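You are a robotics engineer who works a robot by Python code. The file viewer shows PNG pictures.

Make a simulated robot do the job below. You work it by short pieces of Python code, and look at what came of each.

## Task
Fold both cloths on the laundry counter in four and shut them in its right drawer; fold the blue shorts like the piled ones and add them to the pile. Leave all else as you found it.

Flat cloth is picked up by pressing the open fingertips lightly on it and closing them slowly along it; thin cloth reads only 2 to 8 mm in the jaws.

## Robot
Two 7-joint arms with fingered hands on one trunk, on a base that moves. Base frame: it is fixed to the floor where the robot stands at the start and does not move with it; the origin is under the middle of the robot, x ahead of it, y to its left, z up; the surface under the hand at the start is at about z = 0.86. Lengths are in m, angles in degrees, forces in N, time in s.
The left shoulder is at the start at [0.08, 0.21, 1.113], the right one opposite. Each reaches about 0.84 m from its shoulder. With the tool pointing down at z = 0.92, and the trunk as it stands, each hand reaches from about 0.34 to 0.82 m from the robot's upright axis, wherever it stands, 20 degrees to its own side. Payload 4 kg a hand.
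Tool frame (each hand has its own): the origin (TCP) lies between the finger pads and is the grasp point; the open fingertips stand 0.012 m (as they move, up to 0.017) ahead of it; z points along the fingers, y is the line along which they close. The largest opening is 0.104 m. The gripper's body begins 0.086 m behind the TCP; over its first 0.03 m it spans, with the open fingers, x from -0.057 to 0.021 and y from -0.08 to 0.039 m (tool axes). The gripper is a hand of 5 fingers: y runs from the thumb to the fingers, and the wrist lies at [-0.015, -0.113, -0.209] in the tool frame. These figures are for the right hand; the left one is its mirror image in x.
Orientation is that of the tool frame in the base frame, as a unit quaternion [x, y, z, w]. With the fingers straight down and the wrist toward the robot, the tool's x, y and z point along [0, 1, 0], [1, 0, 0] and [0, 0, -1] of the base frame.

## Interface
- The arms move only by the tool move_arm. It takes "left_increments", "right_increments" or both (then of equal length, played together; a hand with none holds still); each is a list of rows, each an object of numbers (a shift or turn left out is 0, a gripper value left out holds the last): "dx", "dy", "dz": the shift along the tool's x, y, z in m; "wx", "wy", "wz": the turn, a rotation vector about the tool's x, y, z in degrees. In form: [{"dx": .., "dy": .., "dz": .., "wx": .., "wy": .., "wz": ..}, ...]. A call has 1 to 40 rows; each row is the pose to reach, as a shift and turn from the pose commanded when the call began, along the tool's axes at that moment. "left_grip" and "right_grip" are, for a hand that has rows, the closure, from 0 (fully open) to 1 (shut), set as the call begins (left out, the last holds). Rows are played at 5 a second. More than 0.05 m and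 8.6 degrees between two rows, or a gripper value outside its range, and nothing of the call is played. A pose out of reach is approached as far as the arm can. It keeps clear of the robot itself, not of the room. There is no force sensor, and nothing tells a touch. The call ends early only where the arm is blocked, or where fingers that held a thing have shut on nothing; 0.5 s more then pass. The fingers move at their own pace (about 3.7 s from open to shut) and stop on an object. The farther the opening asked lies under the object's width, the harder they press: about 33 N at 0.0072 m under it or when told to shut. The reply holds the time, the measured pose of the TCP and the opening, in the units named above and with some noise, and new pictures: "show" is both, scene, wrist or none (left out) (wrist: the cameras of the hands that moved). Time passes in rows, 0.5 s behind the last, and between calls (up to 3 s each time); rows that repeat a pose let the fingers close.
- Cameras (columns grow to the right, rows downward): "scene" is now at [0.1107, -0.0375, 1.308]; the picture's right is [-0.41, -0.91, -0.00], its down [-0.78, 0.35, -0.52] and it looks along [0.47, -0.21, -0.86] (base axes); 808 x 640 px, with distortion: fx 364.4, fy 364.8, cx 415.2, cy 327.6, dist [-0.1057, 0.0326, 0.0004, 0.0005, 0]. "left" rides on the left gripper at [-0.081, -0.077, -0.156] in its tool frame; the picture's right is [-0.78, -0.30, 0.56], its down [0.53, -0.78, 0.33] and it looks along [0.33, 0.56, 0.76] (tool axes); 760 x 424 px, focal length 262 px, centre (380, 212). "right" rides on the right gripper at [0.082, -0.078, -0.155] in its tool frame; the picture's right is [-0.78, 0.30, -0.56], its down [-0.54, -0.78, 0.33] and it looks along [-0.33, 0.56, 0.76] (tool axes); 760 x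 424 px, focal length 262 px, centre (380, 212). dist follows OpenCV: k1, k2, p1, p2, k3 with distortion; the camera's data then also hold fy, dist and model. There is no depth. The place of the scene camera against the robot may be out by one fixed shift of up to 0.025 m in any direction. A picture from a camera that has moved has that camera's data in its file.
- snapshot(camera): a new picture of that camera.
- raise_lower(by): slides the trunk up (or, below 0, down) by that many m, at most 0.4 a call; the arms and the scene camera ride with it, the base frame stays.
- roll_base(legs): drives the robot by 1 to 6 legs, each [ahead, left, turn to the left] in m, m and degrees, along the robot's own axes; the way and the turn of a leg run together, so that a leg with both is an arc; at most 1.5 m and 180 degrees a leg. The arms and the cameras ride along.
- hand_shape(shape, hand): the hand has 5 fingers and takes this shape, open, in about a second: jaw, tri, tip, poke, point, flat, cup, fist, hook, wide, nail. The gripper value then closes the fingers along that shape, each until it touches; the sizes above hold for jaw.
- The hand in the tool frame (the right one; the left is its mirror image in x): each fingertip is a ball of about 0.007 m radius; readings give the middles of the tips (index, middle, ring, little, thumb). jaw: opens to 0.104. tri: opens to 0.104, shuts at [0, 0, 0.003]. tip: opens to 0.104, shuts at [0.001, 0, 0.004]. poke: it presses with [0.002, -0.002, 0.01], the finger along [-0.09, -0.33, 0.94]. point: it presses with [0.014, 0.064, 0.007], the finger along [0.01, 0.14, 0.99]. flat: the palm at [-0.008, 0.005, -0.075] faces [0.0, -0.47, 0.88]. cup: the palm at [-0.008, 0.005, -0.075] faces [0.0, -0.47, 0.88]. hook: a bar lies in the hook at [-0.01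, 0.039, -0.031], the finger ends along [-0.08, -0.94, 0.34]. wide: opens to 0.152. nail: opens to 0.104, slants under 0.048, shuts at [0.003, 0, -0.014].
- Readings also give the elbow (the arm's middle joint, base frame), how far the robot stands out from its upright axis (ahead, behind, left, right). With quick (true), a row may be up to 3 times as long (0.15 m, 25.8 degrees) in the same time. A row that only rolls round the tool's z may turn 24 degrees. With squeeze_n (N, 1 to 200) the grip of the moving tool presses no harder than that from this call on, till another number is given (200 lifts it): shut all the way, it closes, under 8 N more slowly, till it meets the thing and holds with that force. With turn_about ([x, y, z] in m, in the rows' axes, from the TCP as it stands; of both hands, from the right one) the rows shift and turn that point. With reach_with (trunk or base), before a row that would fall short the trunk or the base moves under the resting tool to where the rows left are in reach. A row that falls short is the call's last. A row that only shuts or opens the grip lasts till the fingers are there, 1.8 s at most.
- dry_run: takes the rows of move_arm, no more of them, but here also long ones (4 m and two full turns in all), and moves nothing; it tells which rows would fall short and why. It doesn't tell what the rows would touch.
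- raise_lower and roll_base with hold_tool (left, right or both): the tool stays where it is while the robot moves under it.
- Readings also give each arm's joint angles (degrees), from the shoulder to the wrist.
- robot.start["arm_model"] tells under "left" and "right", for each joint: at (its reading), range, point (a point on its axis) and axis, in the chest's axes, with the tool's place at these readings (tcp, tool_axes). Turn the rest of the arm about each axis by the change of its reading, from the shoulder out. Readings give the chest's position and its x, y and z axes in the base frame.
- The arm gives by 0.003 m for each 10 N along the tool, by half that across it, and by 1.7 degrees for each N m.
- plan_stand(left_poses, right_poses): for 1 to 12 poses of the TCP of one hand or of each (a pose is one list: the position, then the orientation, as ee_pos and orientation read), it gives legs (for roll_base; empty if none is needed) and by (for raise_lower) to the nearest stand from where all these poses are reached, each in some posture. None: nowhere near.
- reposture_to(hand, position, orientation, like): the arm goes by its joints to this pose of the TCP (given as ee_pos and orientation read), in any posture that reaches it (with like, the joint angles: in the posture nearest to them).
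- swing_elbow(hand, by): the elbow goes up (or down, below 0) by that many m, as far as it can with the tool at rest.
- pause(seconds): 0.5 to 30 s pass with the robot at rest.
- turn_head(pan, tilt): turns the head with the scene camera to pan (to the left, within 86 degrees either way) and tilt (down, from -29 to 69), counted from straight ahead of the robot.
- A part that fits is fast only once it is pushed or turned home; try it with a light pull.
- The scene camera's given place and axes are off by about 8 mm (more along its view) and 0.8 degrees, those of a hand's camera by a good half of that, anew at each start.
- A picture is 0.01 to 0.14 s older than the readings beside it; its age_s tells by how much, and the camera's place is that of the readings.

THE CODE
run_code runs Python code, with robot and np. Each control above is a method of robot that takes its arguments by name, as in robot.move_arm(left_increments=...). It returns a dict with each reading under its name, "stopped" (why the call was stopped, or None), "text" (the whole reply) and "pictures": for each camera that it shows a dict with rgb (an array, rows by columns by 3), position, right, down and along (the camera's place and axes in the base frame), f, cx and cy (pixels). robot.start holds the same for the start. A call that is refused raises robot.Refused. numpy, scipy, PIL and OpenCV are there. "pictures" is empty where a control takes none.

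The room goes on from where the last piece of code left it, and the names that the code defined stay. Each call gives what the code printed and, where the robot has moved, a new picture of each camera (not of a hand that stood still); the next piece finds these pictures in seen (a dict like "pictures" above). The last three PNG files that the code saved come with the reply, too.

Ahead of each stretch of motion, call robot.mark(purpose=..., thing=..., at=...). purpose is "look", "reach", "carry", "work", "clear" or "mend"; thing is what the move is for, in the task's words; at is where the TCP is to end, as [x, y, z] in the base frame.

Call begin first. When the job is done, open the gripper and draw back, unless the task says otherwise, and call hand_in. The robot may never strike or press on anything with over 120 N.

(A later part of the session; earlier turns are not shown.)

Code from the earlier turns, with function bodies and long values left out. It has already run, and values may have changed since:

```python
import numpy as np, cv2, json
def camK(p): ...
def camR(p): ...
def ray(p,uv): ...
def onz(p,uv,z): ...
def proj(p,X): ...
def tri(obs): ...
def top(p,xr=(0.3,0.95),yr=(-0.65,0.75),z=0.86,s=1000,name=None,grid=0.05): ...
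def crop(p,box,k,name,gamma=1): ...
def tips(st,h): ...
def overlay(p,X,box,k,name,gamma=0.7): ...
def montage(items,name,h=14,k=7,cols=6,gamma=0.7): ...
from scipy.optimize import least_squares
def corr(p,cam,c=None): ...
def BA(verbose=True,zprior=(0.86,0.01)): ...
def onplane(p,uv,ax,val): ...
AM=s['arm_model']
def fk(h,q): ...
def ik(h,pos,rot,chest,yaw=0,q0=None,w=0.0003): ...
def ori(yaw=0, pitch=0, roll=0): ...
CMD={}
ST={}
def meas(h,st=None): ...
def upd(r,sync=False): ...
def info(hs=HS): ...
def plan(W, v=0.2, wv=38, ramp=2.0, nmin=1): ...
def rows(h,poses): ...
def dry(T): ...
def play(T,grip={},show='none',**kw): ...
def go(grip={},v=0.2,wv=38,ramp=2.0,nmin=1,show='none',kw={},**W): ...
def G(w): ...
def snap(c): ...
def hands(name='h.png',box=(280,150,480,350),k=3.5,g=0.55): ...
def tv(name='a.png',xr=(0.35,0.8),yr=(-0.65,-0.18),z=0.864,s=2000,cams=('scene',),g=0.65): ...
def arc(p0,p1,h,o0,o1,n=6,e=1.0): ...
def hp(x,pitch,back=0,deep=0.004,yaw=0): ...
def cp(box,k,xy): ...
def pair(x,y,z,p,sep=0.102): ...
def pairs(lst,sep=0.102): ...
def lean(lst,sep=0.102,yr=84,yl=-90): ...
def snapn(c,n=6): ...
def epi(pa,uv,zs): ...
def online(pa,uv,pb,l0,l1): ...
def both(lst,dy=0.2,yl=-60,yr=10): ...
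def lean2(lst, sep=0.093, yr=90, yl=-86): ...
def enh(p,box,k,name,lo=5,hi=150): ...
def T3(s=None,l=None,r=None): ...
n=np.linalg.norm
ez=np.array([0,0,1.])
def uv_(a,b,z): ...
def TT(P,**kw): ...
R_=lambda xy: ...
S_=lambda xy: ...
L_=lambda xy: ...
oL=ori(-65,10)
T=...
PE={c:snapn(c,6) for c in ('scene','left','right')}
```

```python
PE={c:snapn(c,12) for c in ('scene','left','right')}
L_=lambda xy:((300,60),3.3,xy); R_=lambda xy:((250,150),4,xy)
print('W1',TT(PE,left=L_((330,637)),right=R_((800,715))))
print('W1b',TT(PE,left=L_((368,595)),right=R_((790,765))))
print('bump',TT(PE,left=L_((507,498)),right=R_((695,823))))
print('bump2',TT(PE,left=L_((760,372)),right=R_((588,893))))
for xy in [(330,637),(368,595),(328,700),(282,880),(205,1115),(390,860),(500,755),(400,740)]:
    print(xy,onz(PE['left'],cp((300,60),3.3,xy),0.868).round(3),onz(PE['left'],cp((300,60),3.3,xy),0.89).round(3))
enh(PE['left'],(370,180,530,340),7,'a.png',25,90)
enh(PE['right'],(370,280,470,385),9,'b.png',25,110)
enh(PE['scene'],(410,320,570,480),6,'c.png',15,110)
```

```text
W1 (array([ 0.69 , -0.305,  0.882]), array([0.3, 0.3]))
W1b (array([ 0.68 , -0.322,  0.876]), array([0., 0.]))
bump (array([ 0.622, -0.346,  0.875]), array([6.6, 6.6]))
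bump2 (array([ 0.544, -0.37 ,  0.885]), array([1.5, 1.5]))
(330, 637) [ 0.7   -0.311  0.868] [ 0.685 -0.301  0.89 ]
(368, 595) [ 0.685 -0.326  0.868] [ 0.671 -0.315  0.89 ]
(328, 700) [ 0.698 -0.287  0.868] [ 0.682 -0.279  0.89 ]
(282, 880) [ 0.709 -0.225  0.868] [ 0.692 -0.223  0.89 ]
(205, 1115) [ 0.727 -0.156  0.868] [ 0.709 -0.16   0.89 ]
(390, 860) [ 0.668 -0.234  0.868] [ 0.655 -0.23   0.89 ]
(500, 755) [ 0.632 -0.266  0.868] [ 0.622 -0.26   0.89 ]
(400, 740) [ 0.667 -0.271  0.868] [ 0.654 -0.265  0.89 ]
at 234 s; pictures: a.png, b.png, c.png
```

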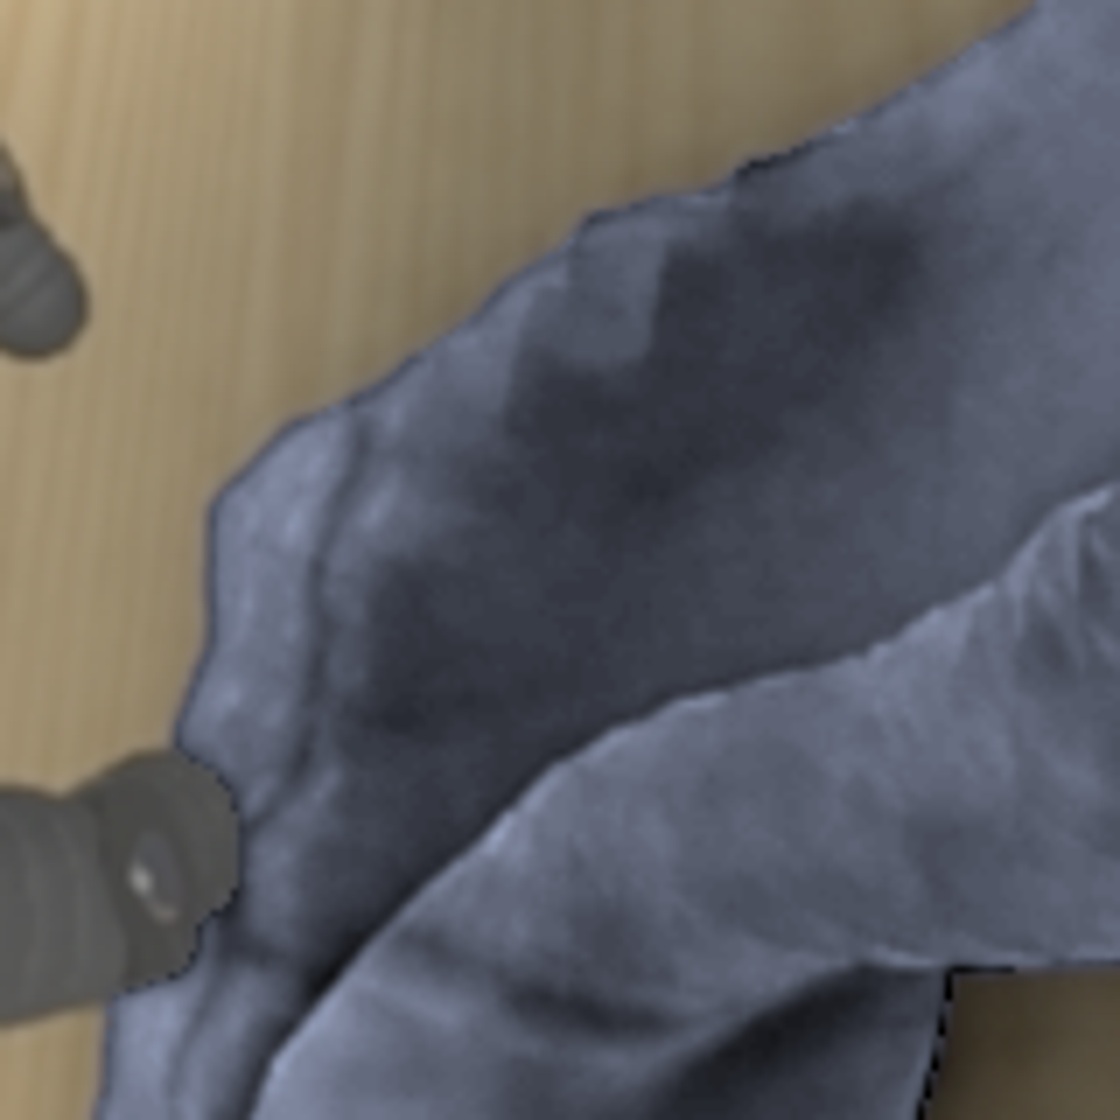

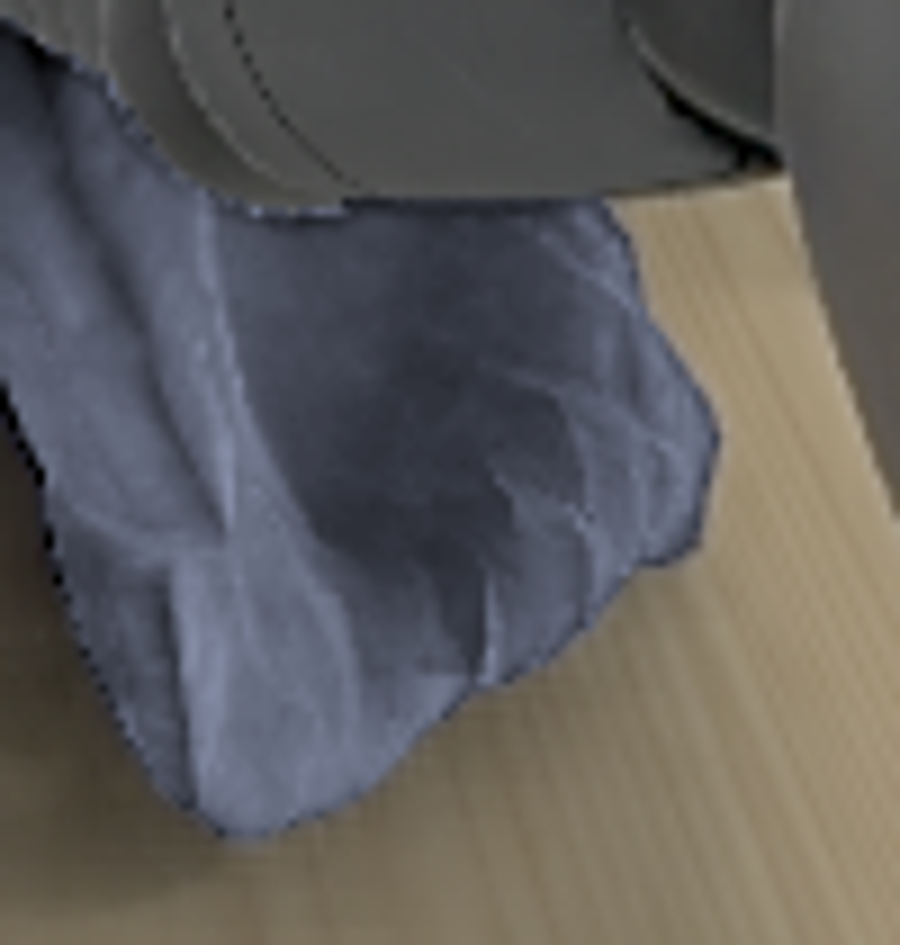

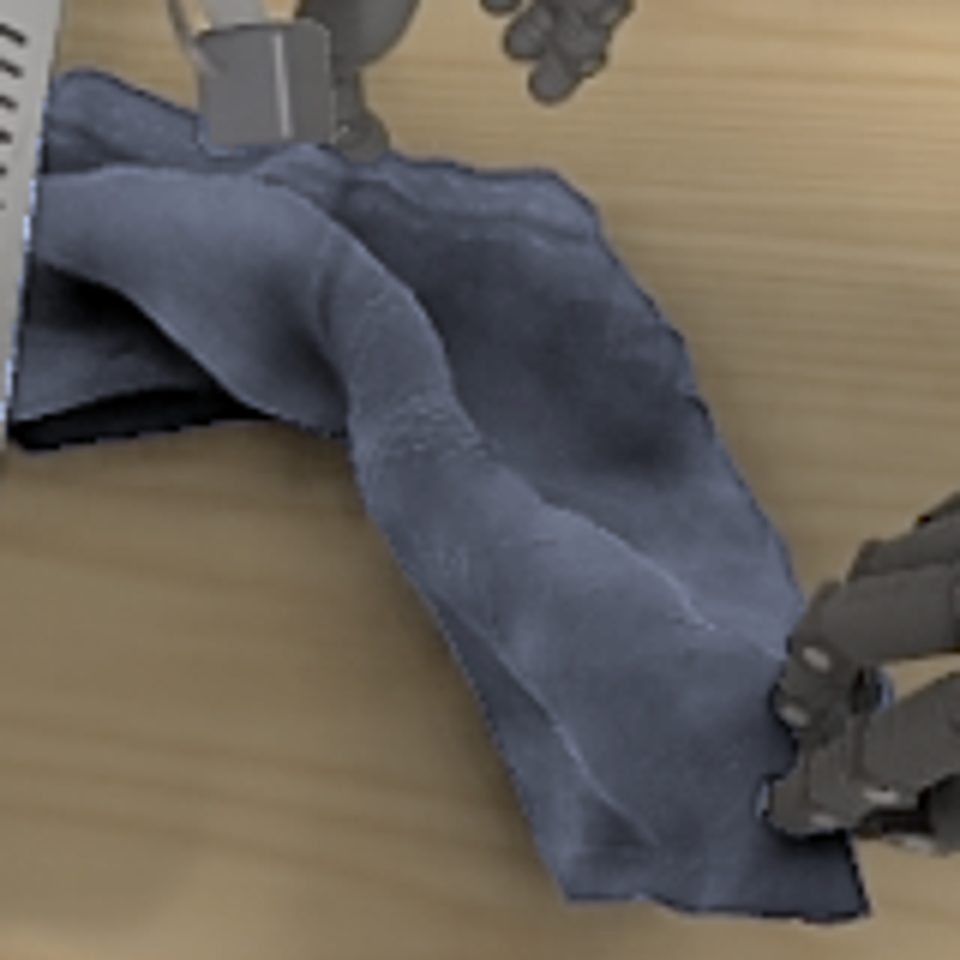

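```python
oL=ori(-72,0)
gp=np.array([0.668,-0.317,0.873])
T=plan({'left':[(gp+[-0.003,0.002,0.045],oL),(gp,oL)]},v=[0.15,0.07])
d=dry(T)
if 'every row is in reach' in d['text']:
    robot.mark(purpose='reach',thing='blue shorts',at=gp.tolist())
    play(T); info(['left'])
    crop(snapn('left',4),(300,150,500,350),5,'a.png',0.5)
    crop(snapn('right',4),(350,250,520,400),6,'b.png',0.5)
```

```text
9 rows; dry: every row is in reach
left fingertips at the last pose, as now bent (base frame): [[0.671, -0.346, 0.87], [0.688, -0.34, 0.87], [0.704, -0.336, 0.874], [0.719, -0.332, 0.886], [0.659, -0.288, 0.871]]
left [ 0.6684 -0.3164  0.8752] dev mm [0.4 0.6 2.2] ang 0.1 w 0.0442 q [-36.0, 56.0, 32.8, 31.8, 5.4, -63.1, -62.1] elb [0.359, -0.111, 1.101]
   tips [[-6.5, 29.1, 4.4], [11.2, 28.6, 3.7], [28.0, 30.3, 0.3], [0.3, -29.7, 3.5]] z [0.8707 0.8714 0.8748 0.8875 0.8718]
t 235.9 stopped None base [0.0921, -0.1693, 0.1] chest [0.0943, -0.1722, 1.2821]
at 236 s; pictures: scene, left, a.png, b.png
```

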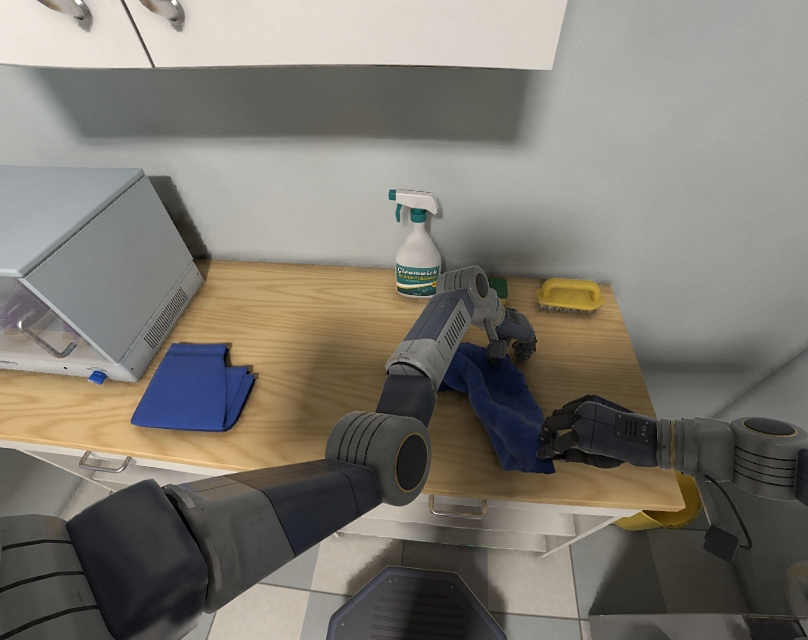

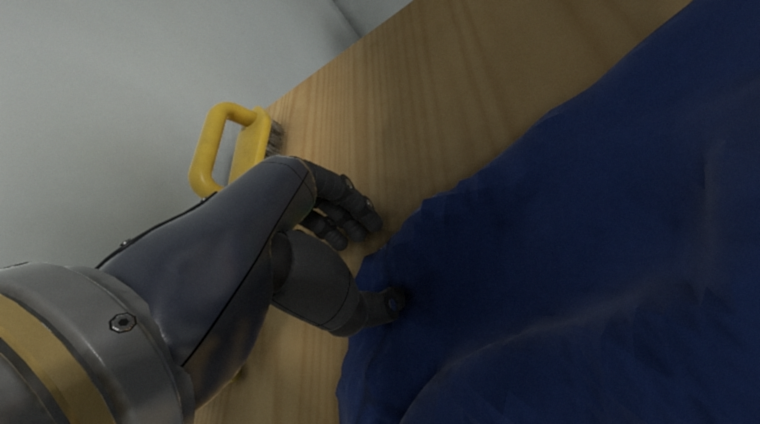

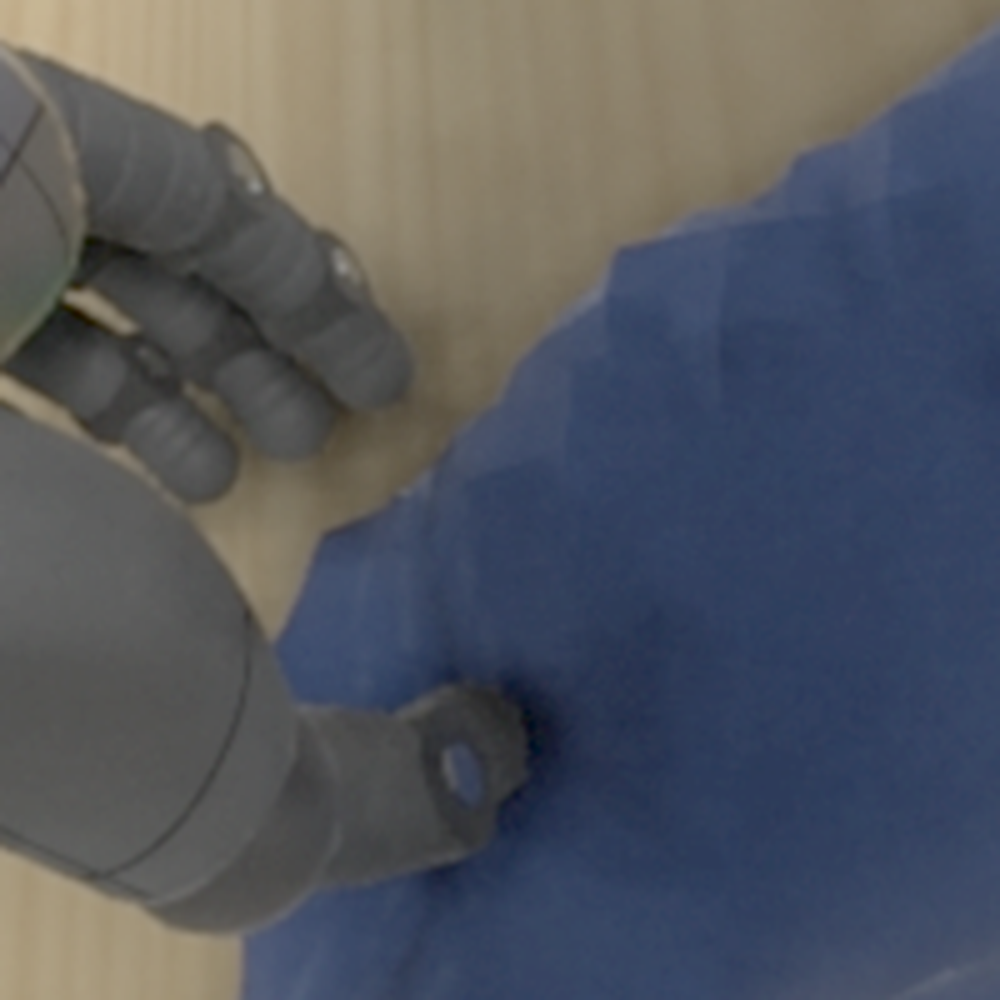

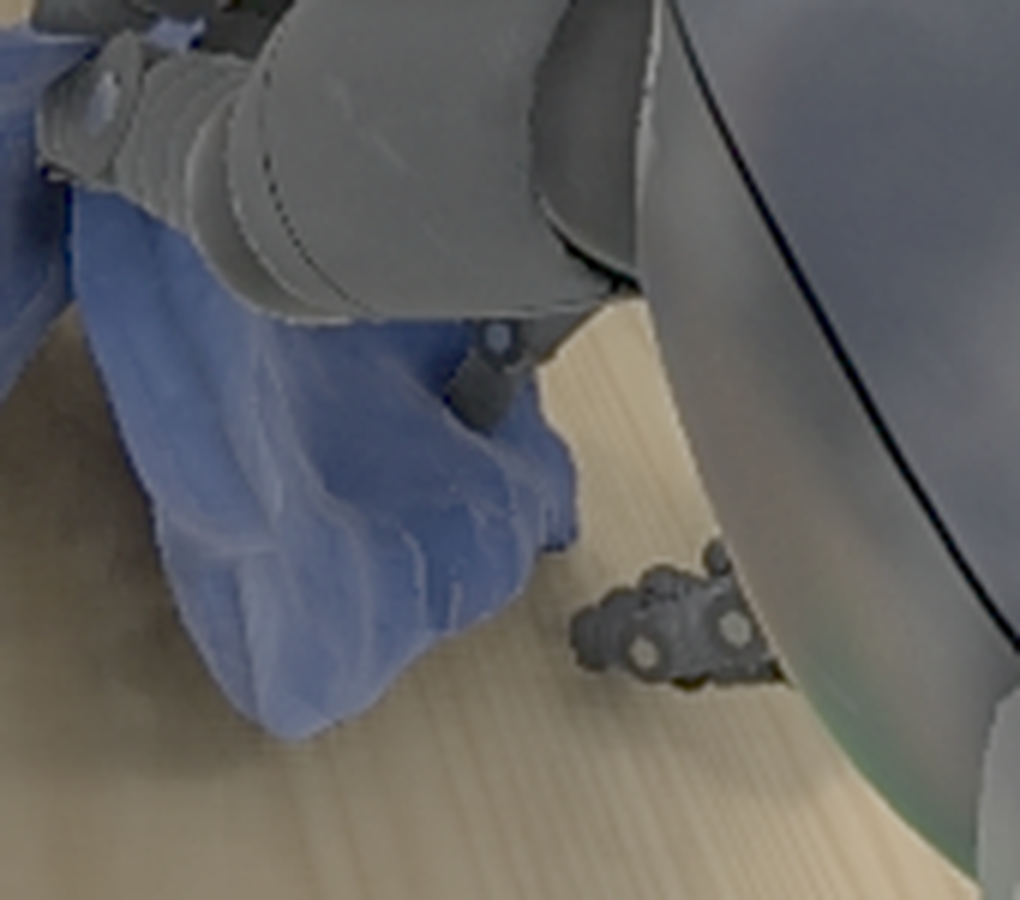

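```python
play({'left':[(gp+[0,0,-0.001],oL)]*8},grip={'left':1}); info(['left'])
crop(snapn('left',4),(300,150,500,350),5,'a.png',0.5)
crop(snapn('right',4),(350,250,520,400),6,'b.png',0.5)
```

```text
left [ 0.6684 -0.3161  0.8755] dev mm [0.4 0.9 3.5] ang 0.2 w 0.0 q [-35.9, 56.1, 32.8, 31.7, 5.4, -63.0, -62.1] elb [0.359, -0.111, 1.101]
   tips [[-6.1, 4.8, 5.2], [11.2, 2.8, 4.9], [28.1, 1.6, 0.9], [0.7, -10.9, 4.1]] z [0.8703 0.8706 0.8747 0.8879 0.8714]
t 238.0 stopped None base [0.0921, -0.1693, 0.2] chest [0.0939, -0.1719, 1.2821]
at 239 s; pictures: scene, left, a.png, b.png
```

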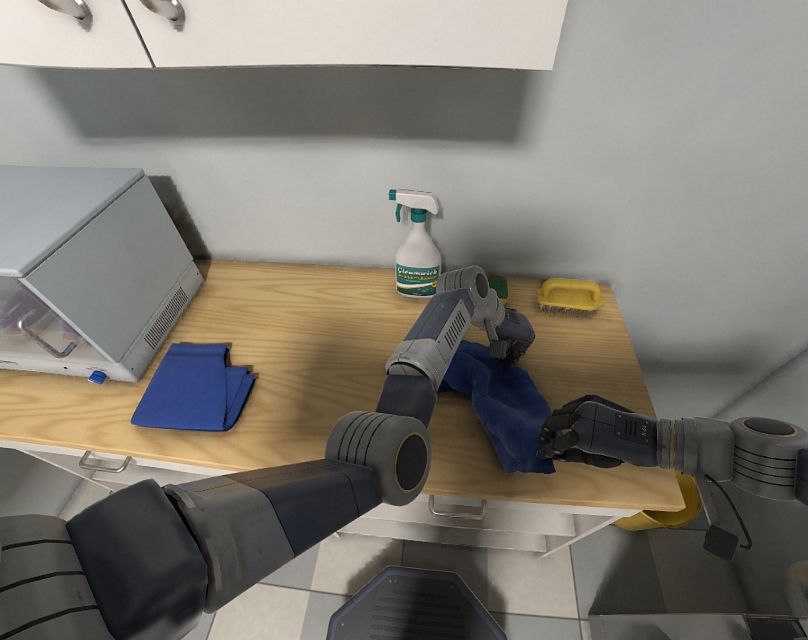

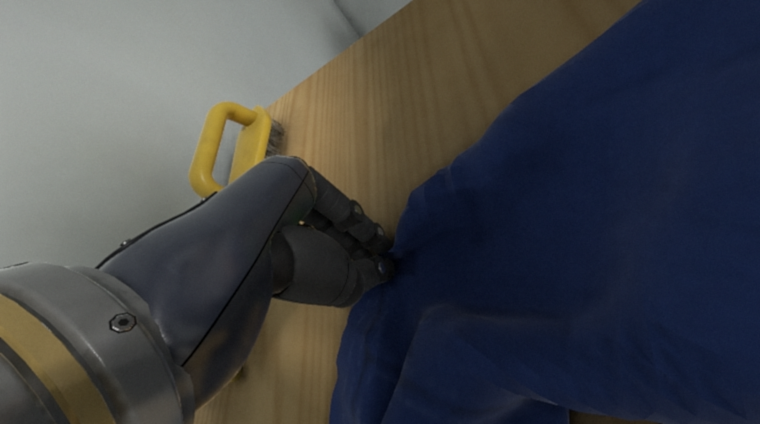

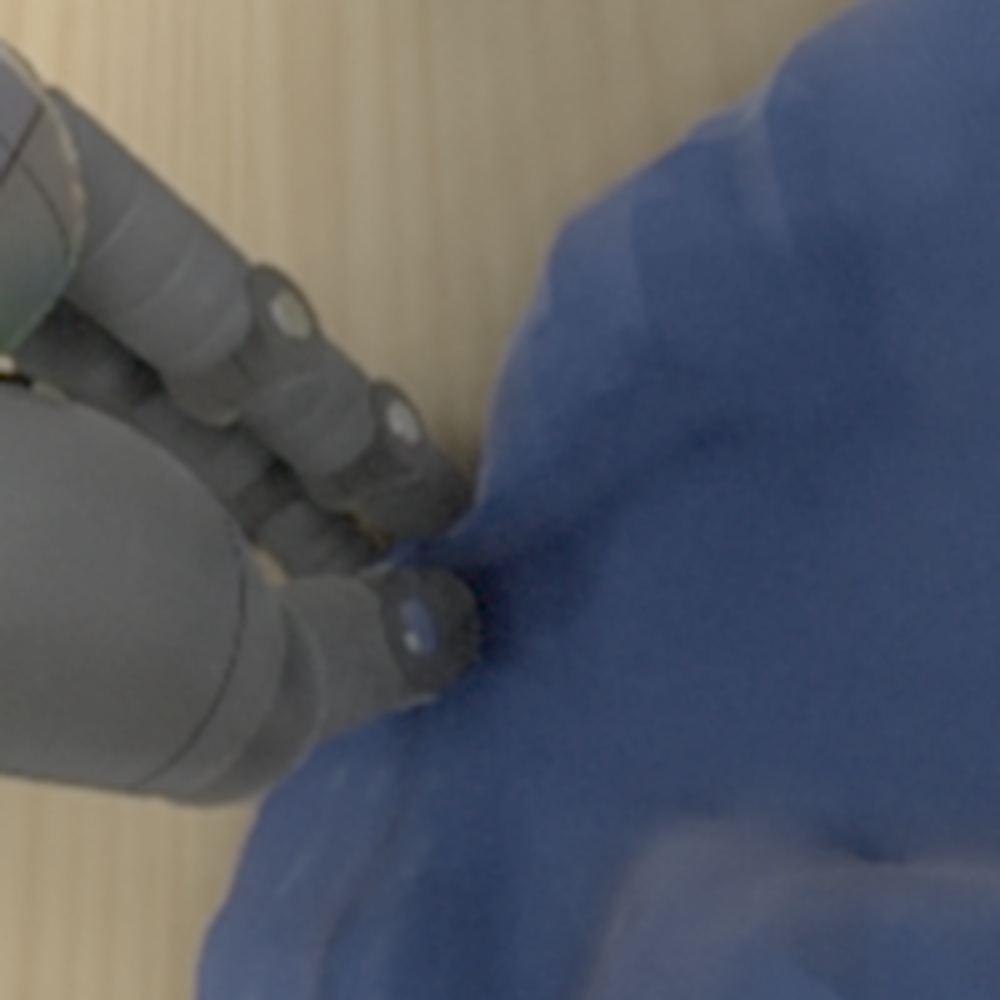

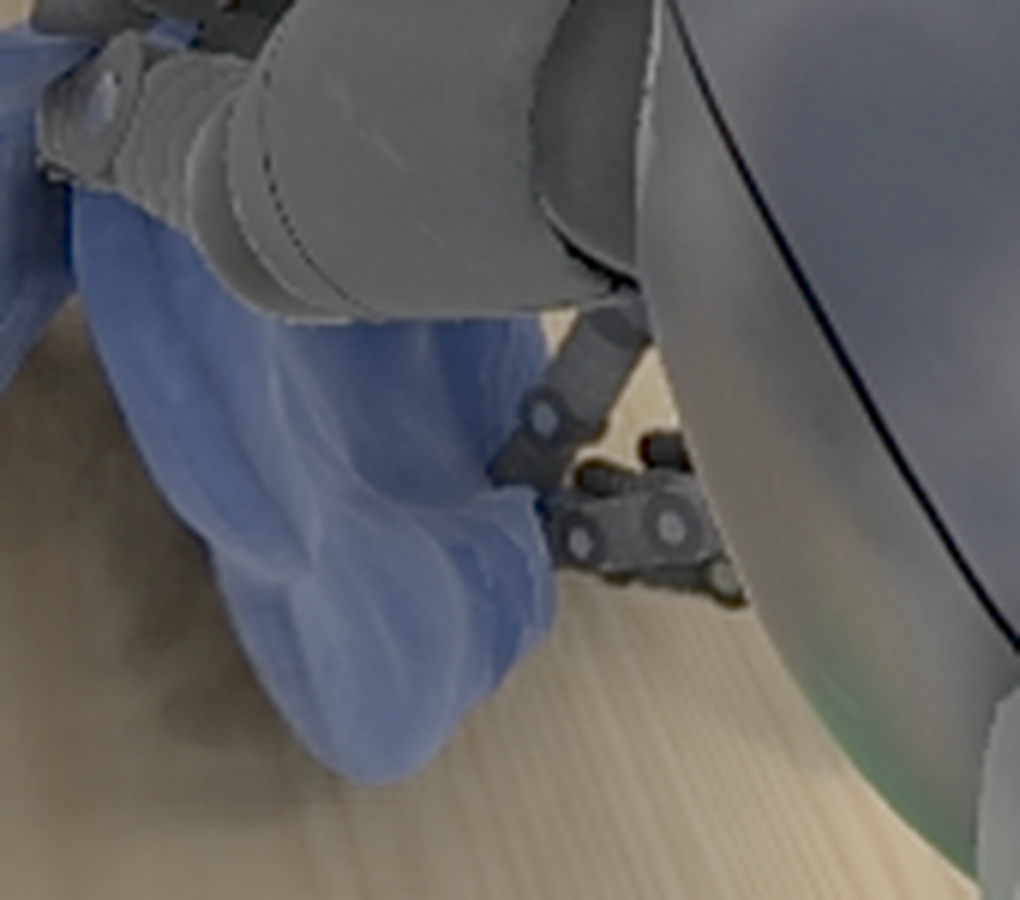

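```python
T=plan({'left':[([0.68,-0.305,0.95],ori(-72,8)),([0.695,-0.275,1.08],ori(-70,24)),([0.70,-0.265,1.18],ori(-70,35))],
        'right':[([0.425,-0.32,1.042],ori(72,30)),([0.44,-0.285,1.168],ori(74,38)),([0.445,-0.27,1.268],ori(75,45))]},v=0.16)
print([round(np.linalg.norm(a[0]-b[0]),3) for a,b in zip(T['left'],T['right'])])
d=dry(T)
if 'every row is in reach' in d['text']:
    robot.mark(purpose='work',thing='blue shorts',at=[0.70,-0.265,1.18])
    play(T); info()
    PF={c:snapn(c,4) for c in ('scene','left','right')}
    crop(PF['scene'],(330,180,600,470),3.5,'a.png',0.55)
```

```text
[np.float64(0.272), np.float64(0.271), np.float64(0.271), np.float64(0.272), np.float64(0.272), np.float64(0.271), np.float64(0.27), np.float64(0.27), np.float64(0.27), np.float64(0.27), np.float64(0.27), np.float64(0.27)]
12 rows; dry: every row is in reach
left fingertips at the last pose, as now bent (base frame): [[0.697, -0.273, 1.18], [0.711, -0.264, 1.179], [0.726, -0.254, 1.181], [0.738, -0.243, 1.191], [0.698, -0.259, 1.174]]
right fingertips at the last pose, as now bent (base frame): [[0.44, -0.261, 1.268], [0.458, -0.269, 1.268], [0.47, -0.276, 1.268], [0.483, -0.287, 1.279], [0.444, -0.271, 1.262]]
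left [ 0.7001 -0.2641  1.1808] dev mm [0.1 0.9 0.8] ang 0.2 w 0.0 q [-34.3, 65.0, 44.0, 67.9, 25.3, -90.4, -62.3] elb [0.384, -0.123, 1.143]
   tips [[-5.5, 7.0, 5.2], [11.7, 2.6, 4.3], [27.9, 0.6, -0.1], [-1.2, -6.7, 3.0]] z [1.1805 1.1787 1.1812 1.1908 1.1745]
right [ 0.4445 -0.2692  1.2683] dev mm [-0.5  0.8  0.3] ang 0.2 w 0.0 q [88.5, 104.1, -83.6, 121.6, 5.5, 42.0, 95.7] elb [0.157, -0.672, 1.354]
   tips [[5.9, 4.5, 4.9], [-13.1, 1.8, 3.2], [-26.4, 0.1, 0.5], [-0.1, -6.0, 3.2]] z [1.268  1.2673 1.2681 1.2781 1.2618]
t 242.3 stopped None base [0.0921, -0.1693, 0.2] chest [0.0948, -0.172, 1.2826]
at 243 s; pictures: scene, right, left, a.png
```

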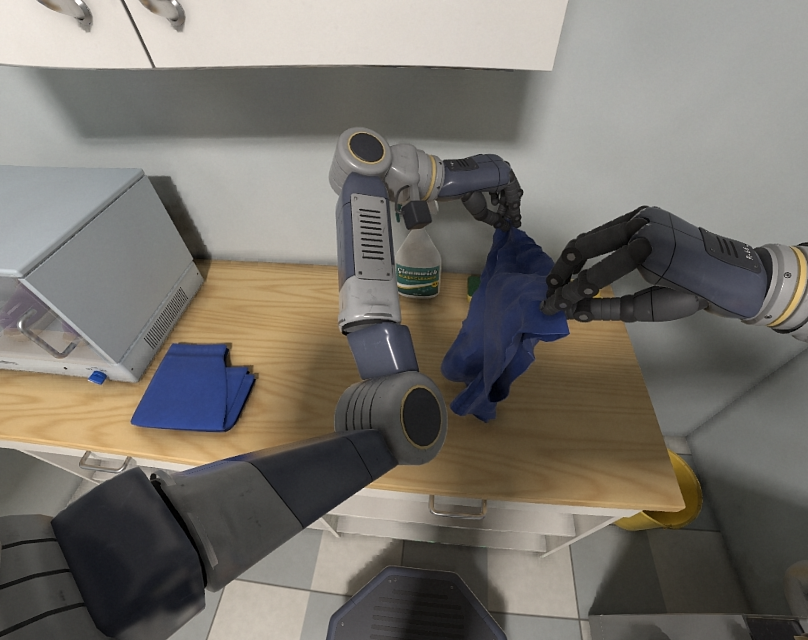

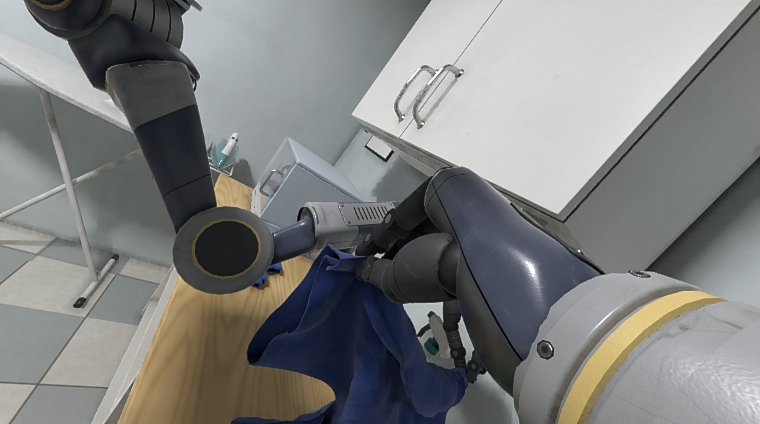

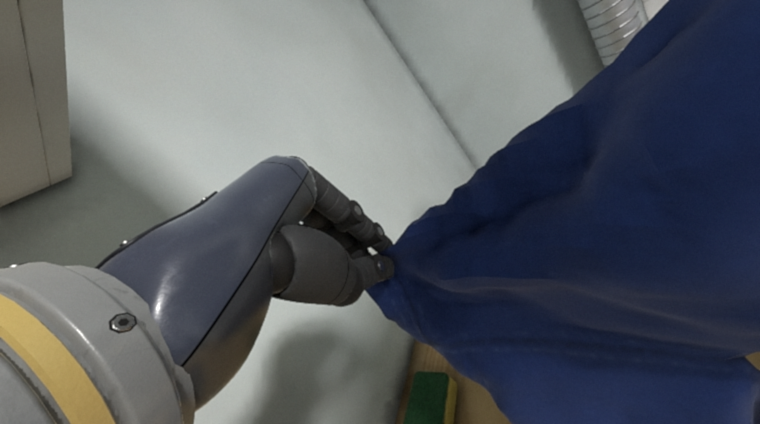

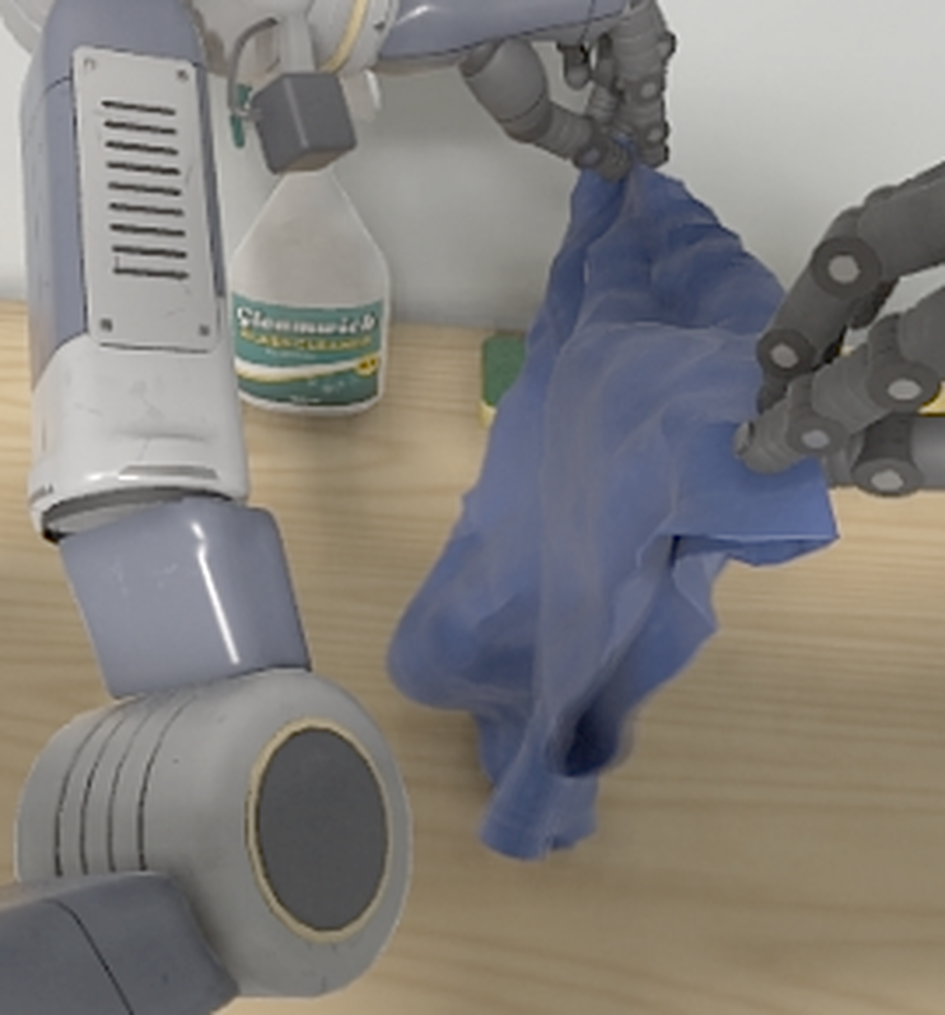

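```python
PF={c:snapn(c,10) for c in ('scene','left','right')}
enh(PF['scene'],(425,210,585,435),5,'a.png',15,140)
enh(PF['right'],(215,225,495,424),4,'b.png',5,110)
enh(PF['left'],(350,0,760,424),2.6,'c.png',10,90)
```

```text
at 244 s; pictures: a.png, b.png, c.png
```

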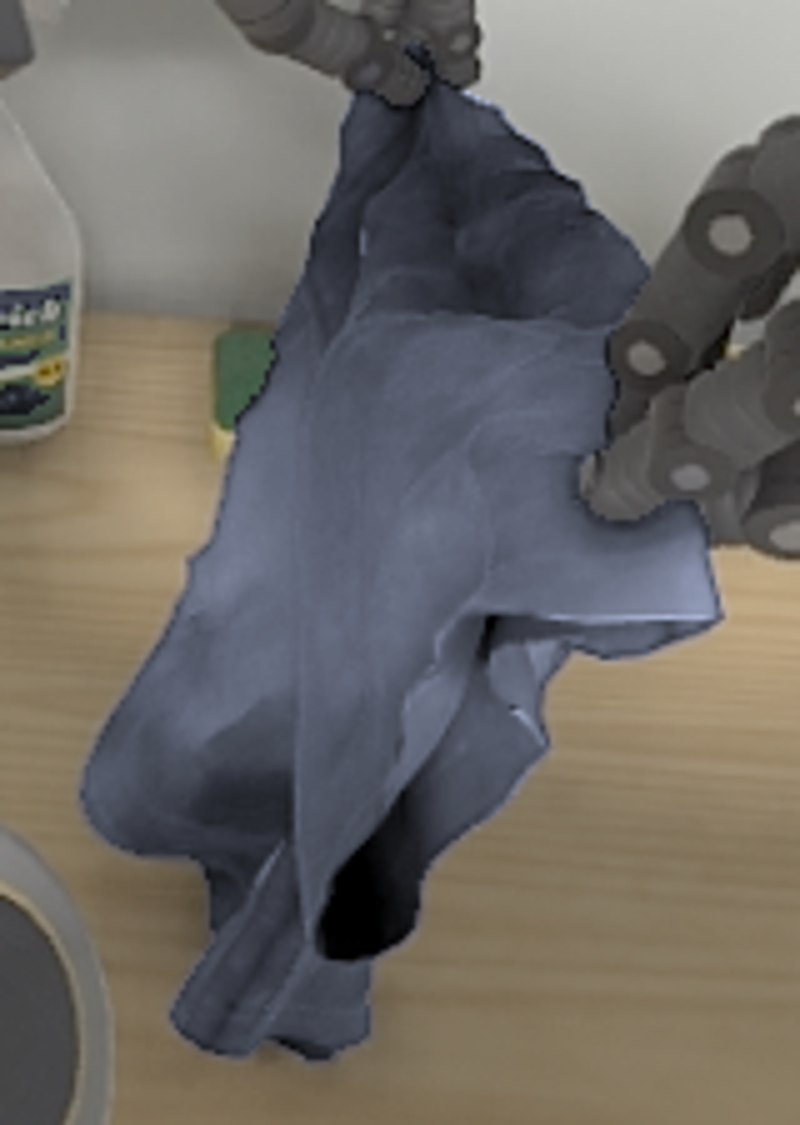

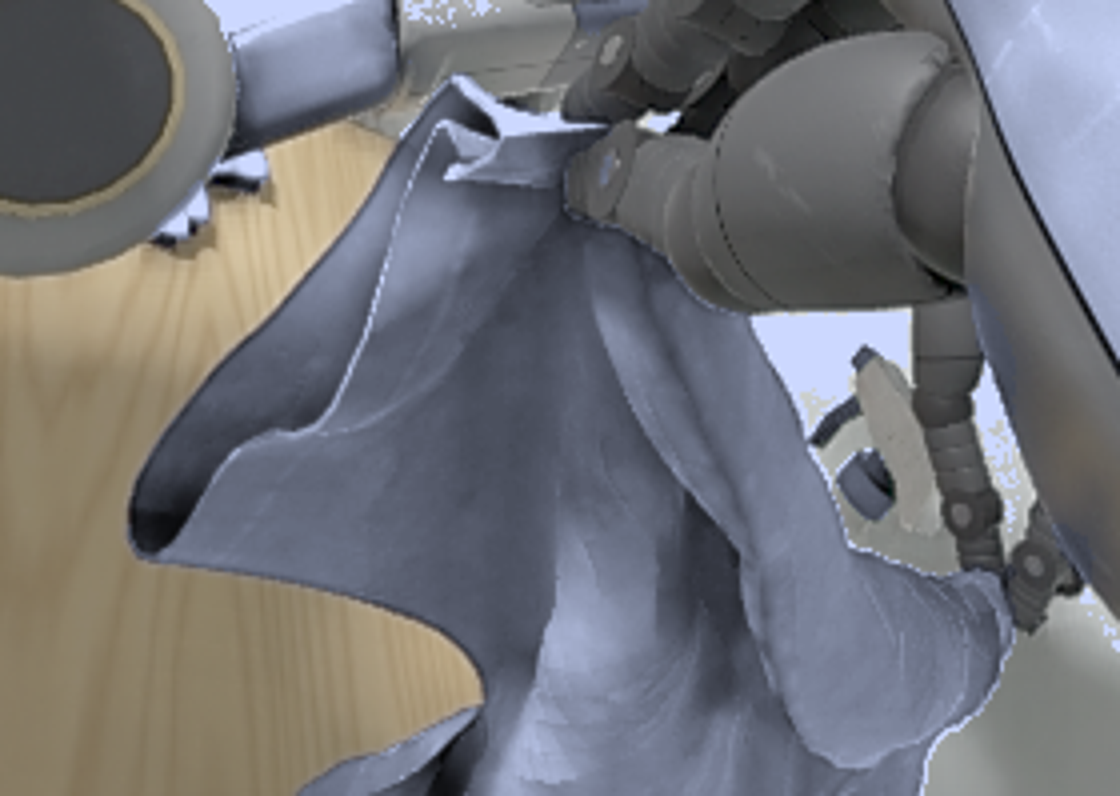

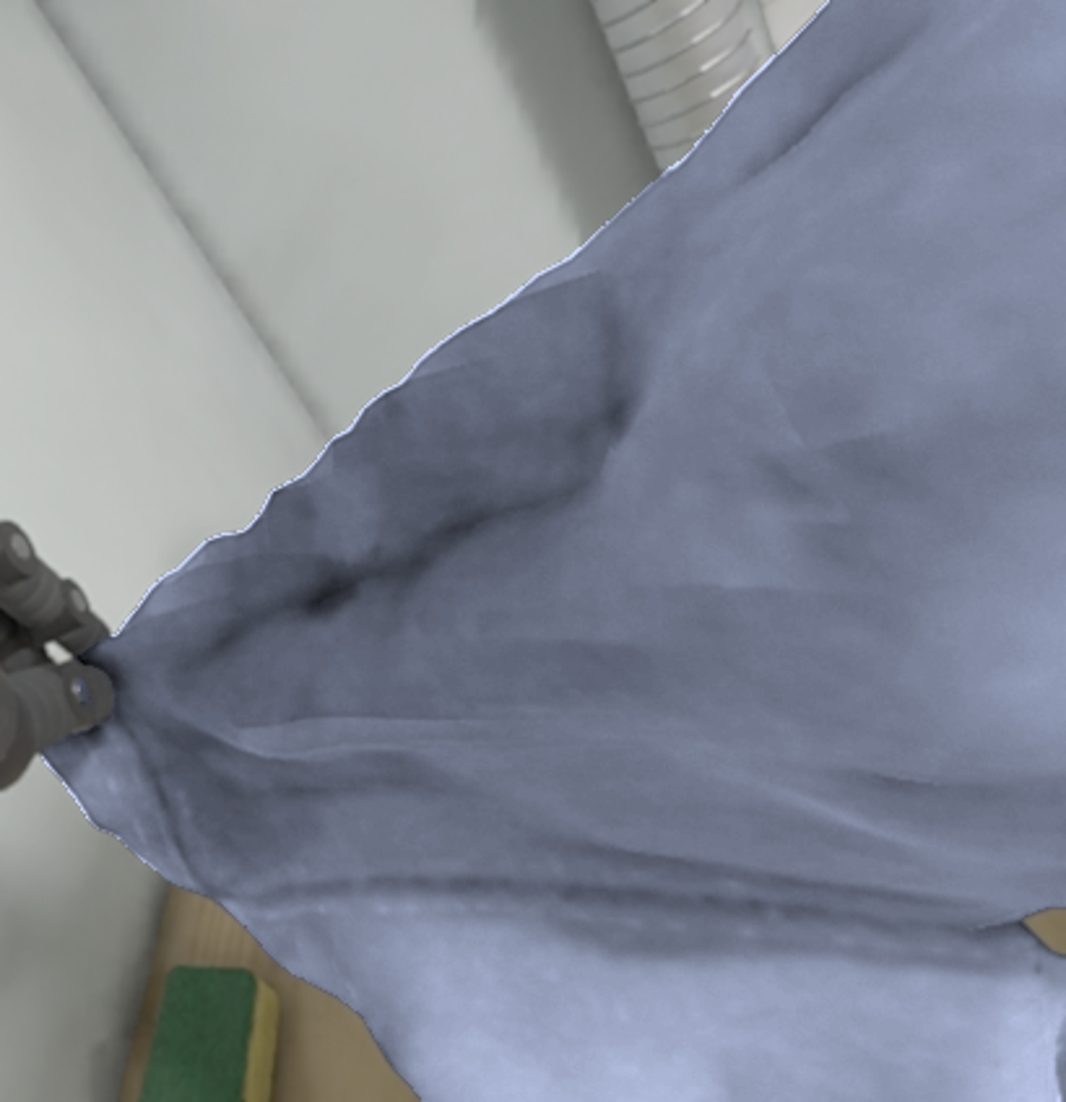

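```python
S_=lambda xy:((425,210),5,xy); R_=lambda xy:((215,225),4,xy); L_=lambda xy:((350,0),2.6,xy)
bu,e=TT(PF,scene=S_((648,280)),right=R_((850,765))); print(bu,e)
pl,pr=meas('left')[0],meas('right')[0]
print(n(bu-pl),n(bu-pr),n(bu-pl)+n(bu-pr),n(pl-pr))
print('crotch',TT(PF,left=L_((1025,920)),right=R_((483,700))))
print('inner3',TT(PF,scene=S_((345,957)),right=R_((145,555))))
print('outer3',TT(PF,scene=S_((720,617)),right=R_((447,180))),TT(PF,scene=S_((720,617)),right=R_((605,127))))
print('band mid',onplane(PF['left'],cp((350,0),2.6,(200,885)),1,-0.26))
for z in (0.87,0.9,0.95,1.0): print(z,[onz(PF['scene'],cp((425,210),5,xy),z).round(3) for xy in [(85,800),(210,920),(175,1020),(320,1058),(190,565)]])
```

```text
[ 0.594 -0.313  1.175] [11.3 11.3]
0.11697033812039698 0.1815862880285843 0.29855662614898126 0.2702103254873876
crotch (array([ 0.553, -0.245,  1.088]), array([0.6, 0.6]))
inner3 (array([ 0.435, -0.238,  1.117]), array([2.4, 2.4]))
outer3 (array([ 0.418, -0.276,  1.256]), array([4.8, 4.8])) (array([ 0.425, -0.277,  1.268]), array([8.7, 8.7]))
band mid [ 0.7197 -0.26    1.0896]
0.87 [array([ 0.635, -0.182,  0.87 ]), array([ 0.583, -0.233,  0.87 ]), array([ 0.539, -0.22 ,  0.87 ]), array([ 0.528, -0.274,  0.87 ]), array([ 0.765, -0.225,  0.87 ])]
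0.9 [array([ 0.615, -0.182,  0.9  ]), array([ 0.566, -0.23 ,  0.9  ]), array([ 0.524, -0.217,  0.9  ]), array([ 0.513, -0.269,  0.9  ]), array([ 0.738, -0.222,  0.9  ])]
0.95 [array([ 0.581, -0.18 ,  0.95 ]), array([ 0.537, -0.224,  0.95 ]), array([ 0.498, -0.213,  0.95 ]), array([ 0.488, -0.26 ,  0.95 ]), array([ 0.695, -0.217,  0.95 ])]
1.0 [array([ 0.548, -0.179,  1.   ]), array([ 0.508, -0.219,  1.   ]), array([ 0.473, -0.209,  1.   ]), array([ 0.464, -0.251,  1.   ]), array([ 0.651, -0.212,  1.   ])]
at 244 s; pictures: none, as the robot has not moved
```

```python
ch=np.array(ST['chest position'])
q0=np.array(ST['left_joint angles'])
for qs in ([-10,85,90,68,-10,-50,-60],[0,100,110,68,-20,-40,-80]):
    q=qs
    for p,o_ in [((0.70,-0.265,1.18),ori(-70,35)),((0.725,-0.22,1.11),ori(-70,35)),((0.725,-0.13,1.03),ori(-70,35)),((0.725,-0.02,0.955),ori(-68,35)),((0.725,0.07,0.925),ori(-65,35)),((0.725,-0.14,0.885),ori(-70,0))]:
        q,e,a,P_=ik('left',p,o_,ch,q0=q); print(q.round(),round(e,4),round(a,1),P_[3].round(2),P_[5].round(2))
    print()
```

```text
[-45.  83.  79.  67.  -7. -93. -83.] 0.0 0.0 [ 0.37 -0.18  1.24] [ 0.64 -0.06  1.29]
[-36.  77.  82.  60.  -3. -93. -91.] 0.0 0.0 [ 0.4  -0.15  1.21] [ 0.67 -0.01  1.22]
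[ -24.   69.   85.   54.    1.  -97. -101.] 0.0 0.0 [ 0.42 -0.09  1.17] [0.67 0.08 1.14]
[  -5.   63.   84.   39.    0.  -97. -111.] 0.0 0.0 [ 0.44 -0.    1.14] [0.66 0.18 1.06]
[  15.   63.   81.   19.   -3.  -93. -115.] 0.0 0.0 [0.43 0.09 1.14] [0.65 0.27 1.03]
[-23.  63.  68.  33. -20. -74. -87.] 0.0 0.0 [ 0.41 -0.08  1.14] [ 0.7  -0.03  1.09]

[ -43.  102.  109.   67.  -37.  -86. -101.] 0.0 0.0 [ 0.37 -0.17  1.35] [ 0.64 -0.06  1.29]
[ -34.   94.  112.   60.  -33.  -87. -107.] 0.0 0.0 [ 0.41 -0.14  1.31] [ 0.67 -0.01  1.22]
[ -22.   84.  114.   54.  -31.  -93. -116.] 0.0 0.0 [ 0.44 -0.09  1.26] [0.67 0.08 1.14]
[  -3.   73.  114.   39.  -31.  -95. -121.] 0.0 0.0 [0.46 0.01 1.2 ] [0.66 0.18 1.06]
[  16.   68.  111.   19.  -33.  -91. -120.] 0.0 0.0 [0.45 0.1  1.18] [0.65 0.27 1.03]
[-25.  72.  99.  33. -48. -69. -94.] 0.0 0.0 [ 0.43 -0.1   1.19] [ 0.7  -0.03  1.09]
at 244 s; pictures: none, as the robot has not moved
```

```python
def ikq3(h,pos,rot,chest,q0,q3):
    m=AM[h]; rg=np.array(m['range']); pc=np.array(pos)-chest
    def f(q):
        p,r,_=fk(h,q); return np.r_[(p-pc)*10,(r*rot.inv()).as_rotvec()*2,(q[2]-q3)*0.002,(q-q0)*1e-4]
    o=least_squares(f,np.clip(q0,rg[:,0]+2.1,rg[:,1]-2.1),bounds=(rg[:,0]+2,rg[:,1]-2))
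    p,r,pts=fk(h,o.x); return o.x,np.linalg.norm(p-pc),pts+chest
HP=[((0,0,0),0.015),((-0.015,0.035,-0.055),0.03),((-0.015,-0.03,-0.13),0.045),((-0.015,-0.113,-0.209),0.055),((0.082,-0.078,-0.155),0.025)]
def clear(P_,pr,orr):
    A=[(P_[2]+(P_[3]-P_[2])*t,0.05) for t in np.linspace(0,1,6)]+[(P_[3],0.068)]+[(P_[4]+(P_[5]-P_[4])*t,0.045) for t in np.linspace(0,1,6)]
    return min(n(a-(pr+orr.apply(b)))-ra-rb for a,ra in A for b,rb in HP)
def lay(phi,C,steps):
    a=np.array([np.cos(np.radians(phi)),np.sin(np.radians(phi)),0]); b=np.array([-a[1],a[0],0]); out=[]
    for s,z,th,pl_,pr_ in steps:
        L=np.r_[C,0]+b*s+ez*z; Rr=L-0.28*a+0.07*(np.cos(np.radians(th))*b+np.sin(np.radians(th))*ez)
        out.append((L,ori(-72+phi*0.6,pl_),Rr,ori(75+phi*0.5,pr_)))
    return out
steps=[(-0.25,1.17,90,35,45),(-0.19,1.11,75,35,38),(-0.10,1.03,55,35,30),(0.0,0.96,40,35,22),(0.08,0.93,32,35,18),(0.0,0.98,90,15,25),(-0.11,0.885,180,0,25)]
for phi,C in [(0,(0.725,-0.03)),(15,(0.715,-0.03)),(25,(0.70,-0.03)),(35,(0.68,-0.03))]:
  for db in [(0,0),(0,0.07),(-0.04,0.05)]:
    q=q0.copy(); res=[]
    for L,ol,Rr,orr in lay(phi,np.array(C),steps):
        q,e,P_=ikq3('left',L,ol,ch+np.r_[db,0],q,44); res.append((int(clear(P_,Rr,orr)*1000),int(q[3]),int(e*1000)))
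    print(phi,db,res)
q,e,P_=ikq3('left',*CMD['left'],ch,q0,44); print('now',clear(P_,*CMD['right']))
```

```text
0 (0, 0) [(105, 55, 0), (56, 57, 0), (-6, 51, 0), (-37, 33, 0), (-7, 4, 0), (-48, 44, 0), (134, 30, 0)]
0 (0, 0.07) [(145, 47, 0), (95, 52, 0), (33, 51, 0), (-19, 40, 0), (-20, 25, 0), (-16, 47, 0), (178, 22, 0)]
0 (-0.04, 0.05) [(149, 32, 0), (97, 38, 0), (37, 35, 0), (12, 15, 0), (20, 4, 7), (4, 28, 0), (216, 4, 6)]
15 (0, 0) [(181, 46, 0), (128, 54, 0), (61, 57, 0), (-7, 51, 0), (-39, 43, 0), (8, 58, 0), (194, 30, 0)]
15 (0, 0.07) [(225, 37, 0), (170, 49, 0), (103, 57, 0), (31, 56, 0), (-17, 52, 0), (47, 60, 0), (240, 22, 0)]
15 (-0.04, 0.05) [(238, 17, 0), (176, 34, 0), (101, 42, 0), (32, 40, 0), (0, 35, 0), (49, 45, 0), (249, 4, 7)]
25 (0, 0) [(227, 44, 0), (174, 55, 0), (108, 63, 0), (37, 63, 0), (-20, 60, 0), (55, 68, 0), (227, 34, 0)]
25 (0, 0.07) [(260, 35, 0), (215, 51, 0), (151, 63, 0), (83, 67, 0), (26, 67, 0), (97, 69, 0), (259, 27, 0)]
25 (-0.04, 0.05) [(266, 13, 0), (221, 36, 0), (146, 49, 0), (72, 54, 0), (19, 54, 0), (90, 57, 0), (269, 4, 3)]
35 (0, 0) [(265, 45, 0), (216, 59, 0), (156, 70, 0), (94, 74, 0), (33, 74, 0), (107, 78, 0), (256, 41, 0)]
35 (0, 0.07) [(283, 37, 0), (249, 55, 0), (200, 70, 0), (146, 77, 0), (95, 80, 0), (151, 79, 0), (273, 35, 0)]
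35 (-0.04, 0.05) [(285, 17, 0), (249, 41, 0), (192, 58, 0), (125, 66, 0), (73, 70, 0), (138, 68, 0), (280, 12, 0)]
now 0.11953796219194711
at 244 s; pictures: none, as the robot has not moved
```

```python
phi=33; C=np.array([0.68,-0.06]); a_=np.array([np.cos(np.radians(phi)),np.sin(np.radians(phi)),0]); b_=np.array([-a_[1],a_[0],0])
def LR(s,z,th,pl_,pr_,dx=0.28,off=0.07):
    L=np.r_[C,0]+b_*s+ez*z; Rr=L-dx*a_+off*(np.cos(np.radians(th))*b_+np.sin(np.radians(th))*ez)
    return (L,ori(-72+phi*0.7,pl_)),(Rr,ori(75+phi*0.5,pr_))
l1,r1=LR(-0.225,1.185,90,35,42)
lm=((CMD['left'][0]+l1[0])/2,ori(-60,35)); am=np.array([np.cos(np.radians(17)),np.sin(np.radians(17)),0]); rm=(lm[0]-0.268*am+0.079*ez,ori(83,44))
T=plan({'left':[lm,l1],'right':[rm,r1]},v=0.14)
print(l1[0],r1[0],[round(float(n(a[0]-b[0])),3) for a,b in zip(T['left'],T['right'])])
d=dry(T)
if 'every row is in reach' in d['text']:
    robot.mark(purpose='work',thing='blue shorts',at=l1[0].round(3).tolist())
    play(T); info()
    PF={c:snapn(c,4) for c in ('scene','left','right')}
    enh(PF['scene'],(430,170,680,420),4,'a.png',15,140)
```

```text
[ 0.8025 -0.2487  1.185 ] [ 0.5677 -0.4012  1.255 ] [0.27, 0.273, 0.276, 0.279, 0.282, 0.284, 0.287, 0.288, 0.289]
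9 rows; dry: every row is in reach
left fingertips at the last pose, as now bent (base frame): [[0.803, -0.258, 1.186], [0.813, -0.243, 1.184], [0.823, -0.229, 1.186], [0.831, -0.215, 1.196], [0.799, -0.245, 1.18]]
right fingertips at the last pose, as now bent (base frame): [[0.561, -0.393, 1.255], [0.58, -0.396, 1.255], [0.594, -0.399, 1.256], [0.609, -0.406, 1.267], [0.567, -0.403, 1.249]]
left [ 0.8022 -0.2481  1.1862] dev mm [-0.3  0.6  1.2] ang 0.3 w 0.0 q [-31.6, 69.8, 42.8, 56.5, 13.9, -66.9, -54.9] elb [0.4, -0.118, 1.166]
   tips [[-6.9, 6.7, 5.2], [11.7, 2.6, 4.3], [27.9, 0.6, -0.1], [-0.5, -7.2, 4.0]] z [1.1858 1.1841 1.1865 1.1961 1.1788]
right [ 0.5668 -0.4008  1.2548] dev mm [-0.9  0.4 -0.2] ang 0.3 w 0.0 q [63.4, 99.0, -92.3, 66.1, -1.9, 89.4, 91.3] elb [0.284, -0.655, 1.331]
   tips [[7.2, 5.4, 5.6], [-13.1, 1.8, 3.2], [-26.4, 0.1, 0.5], [-0.1, -6.0, 3.2]] z [1.2542 1.2537 1.2546 1.2652 1.2484]
t 246.6 stopped None base [0.0921, -0.1693, 0.1] chest [0.0956, -0.1724, 1.2835]
at 247 s; pictures: scene, right, left, a.png
```

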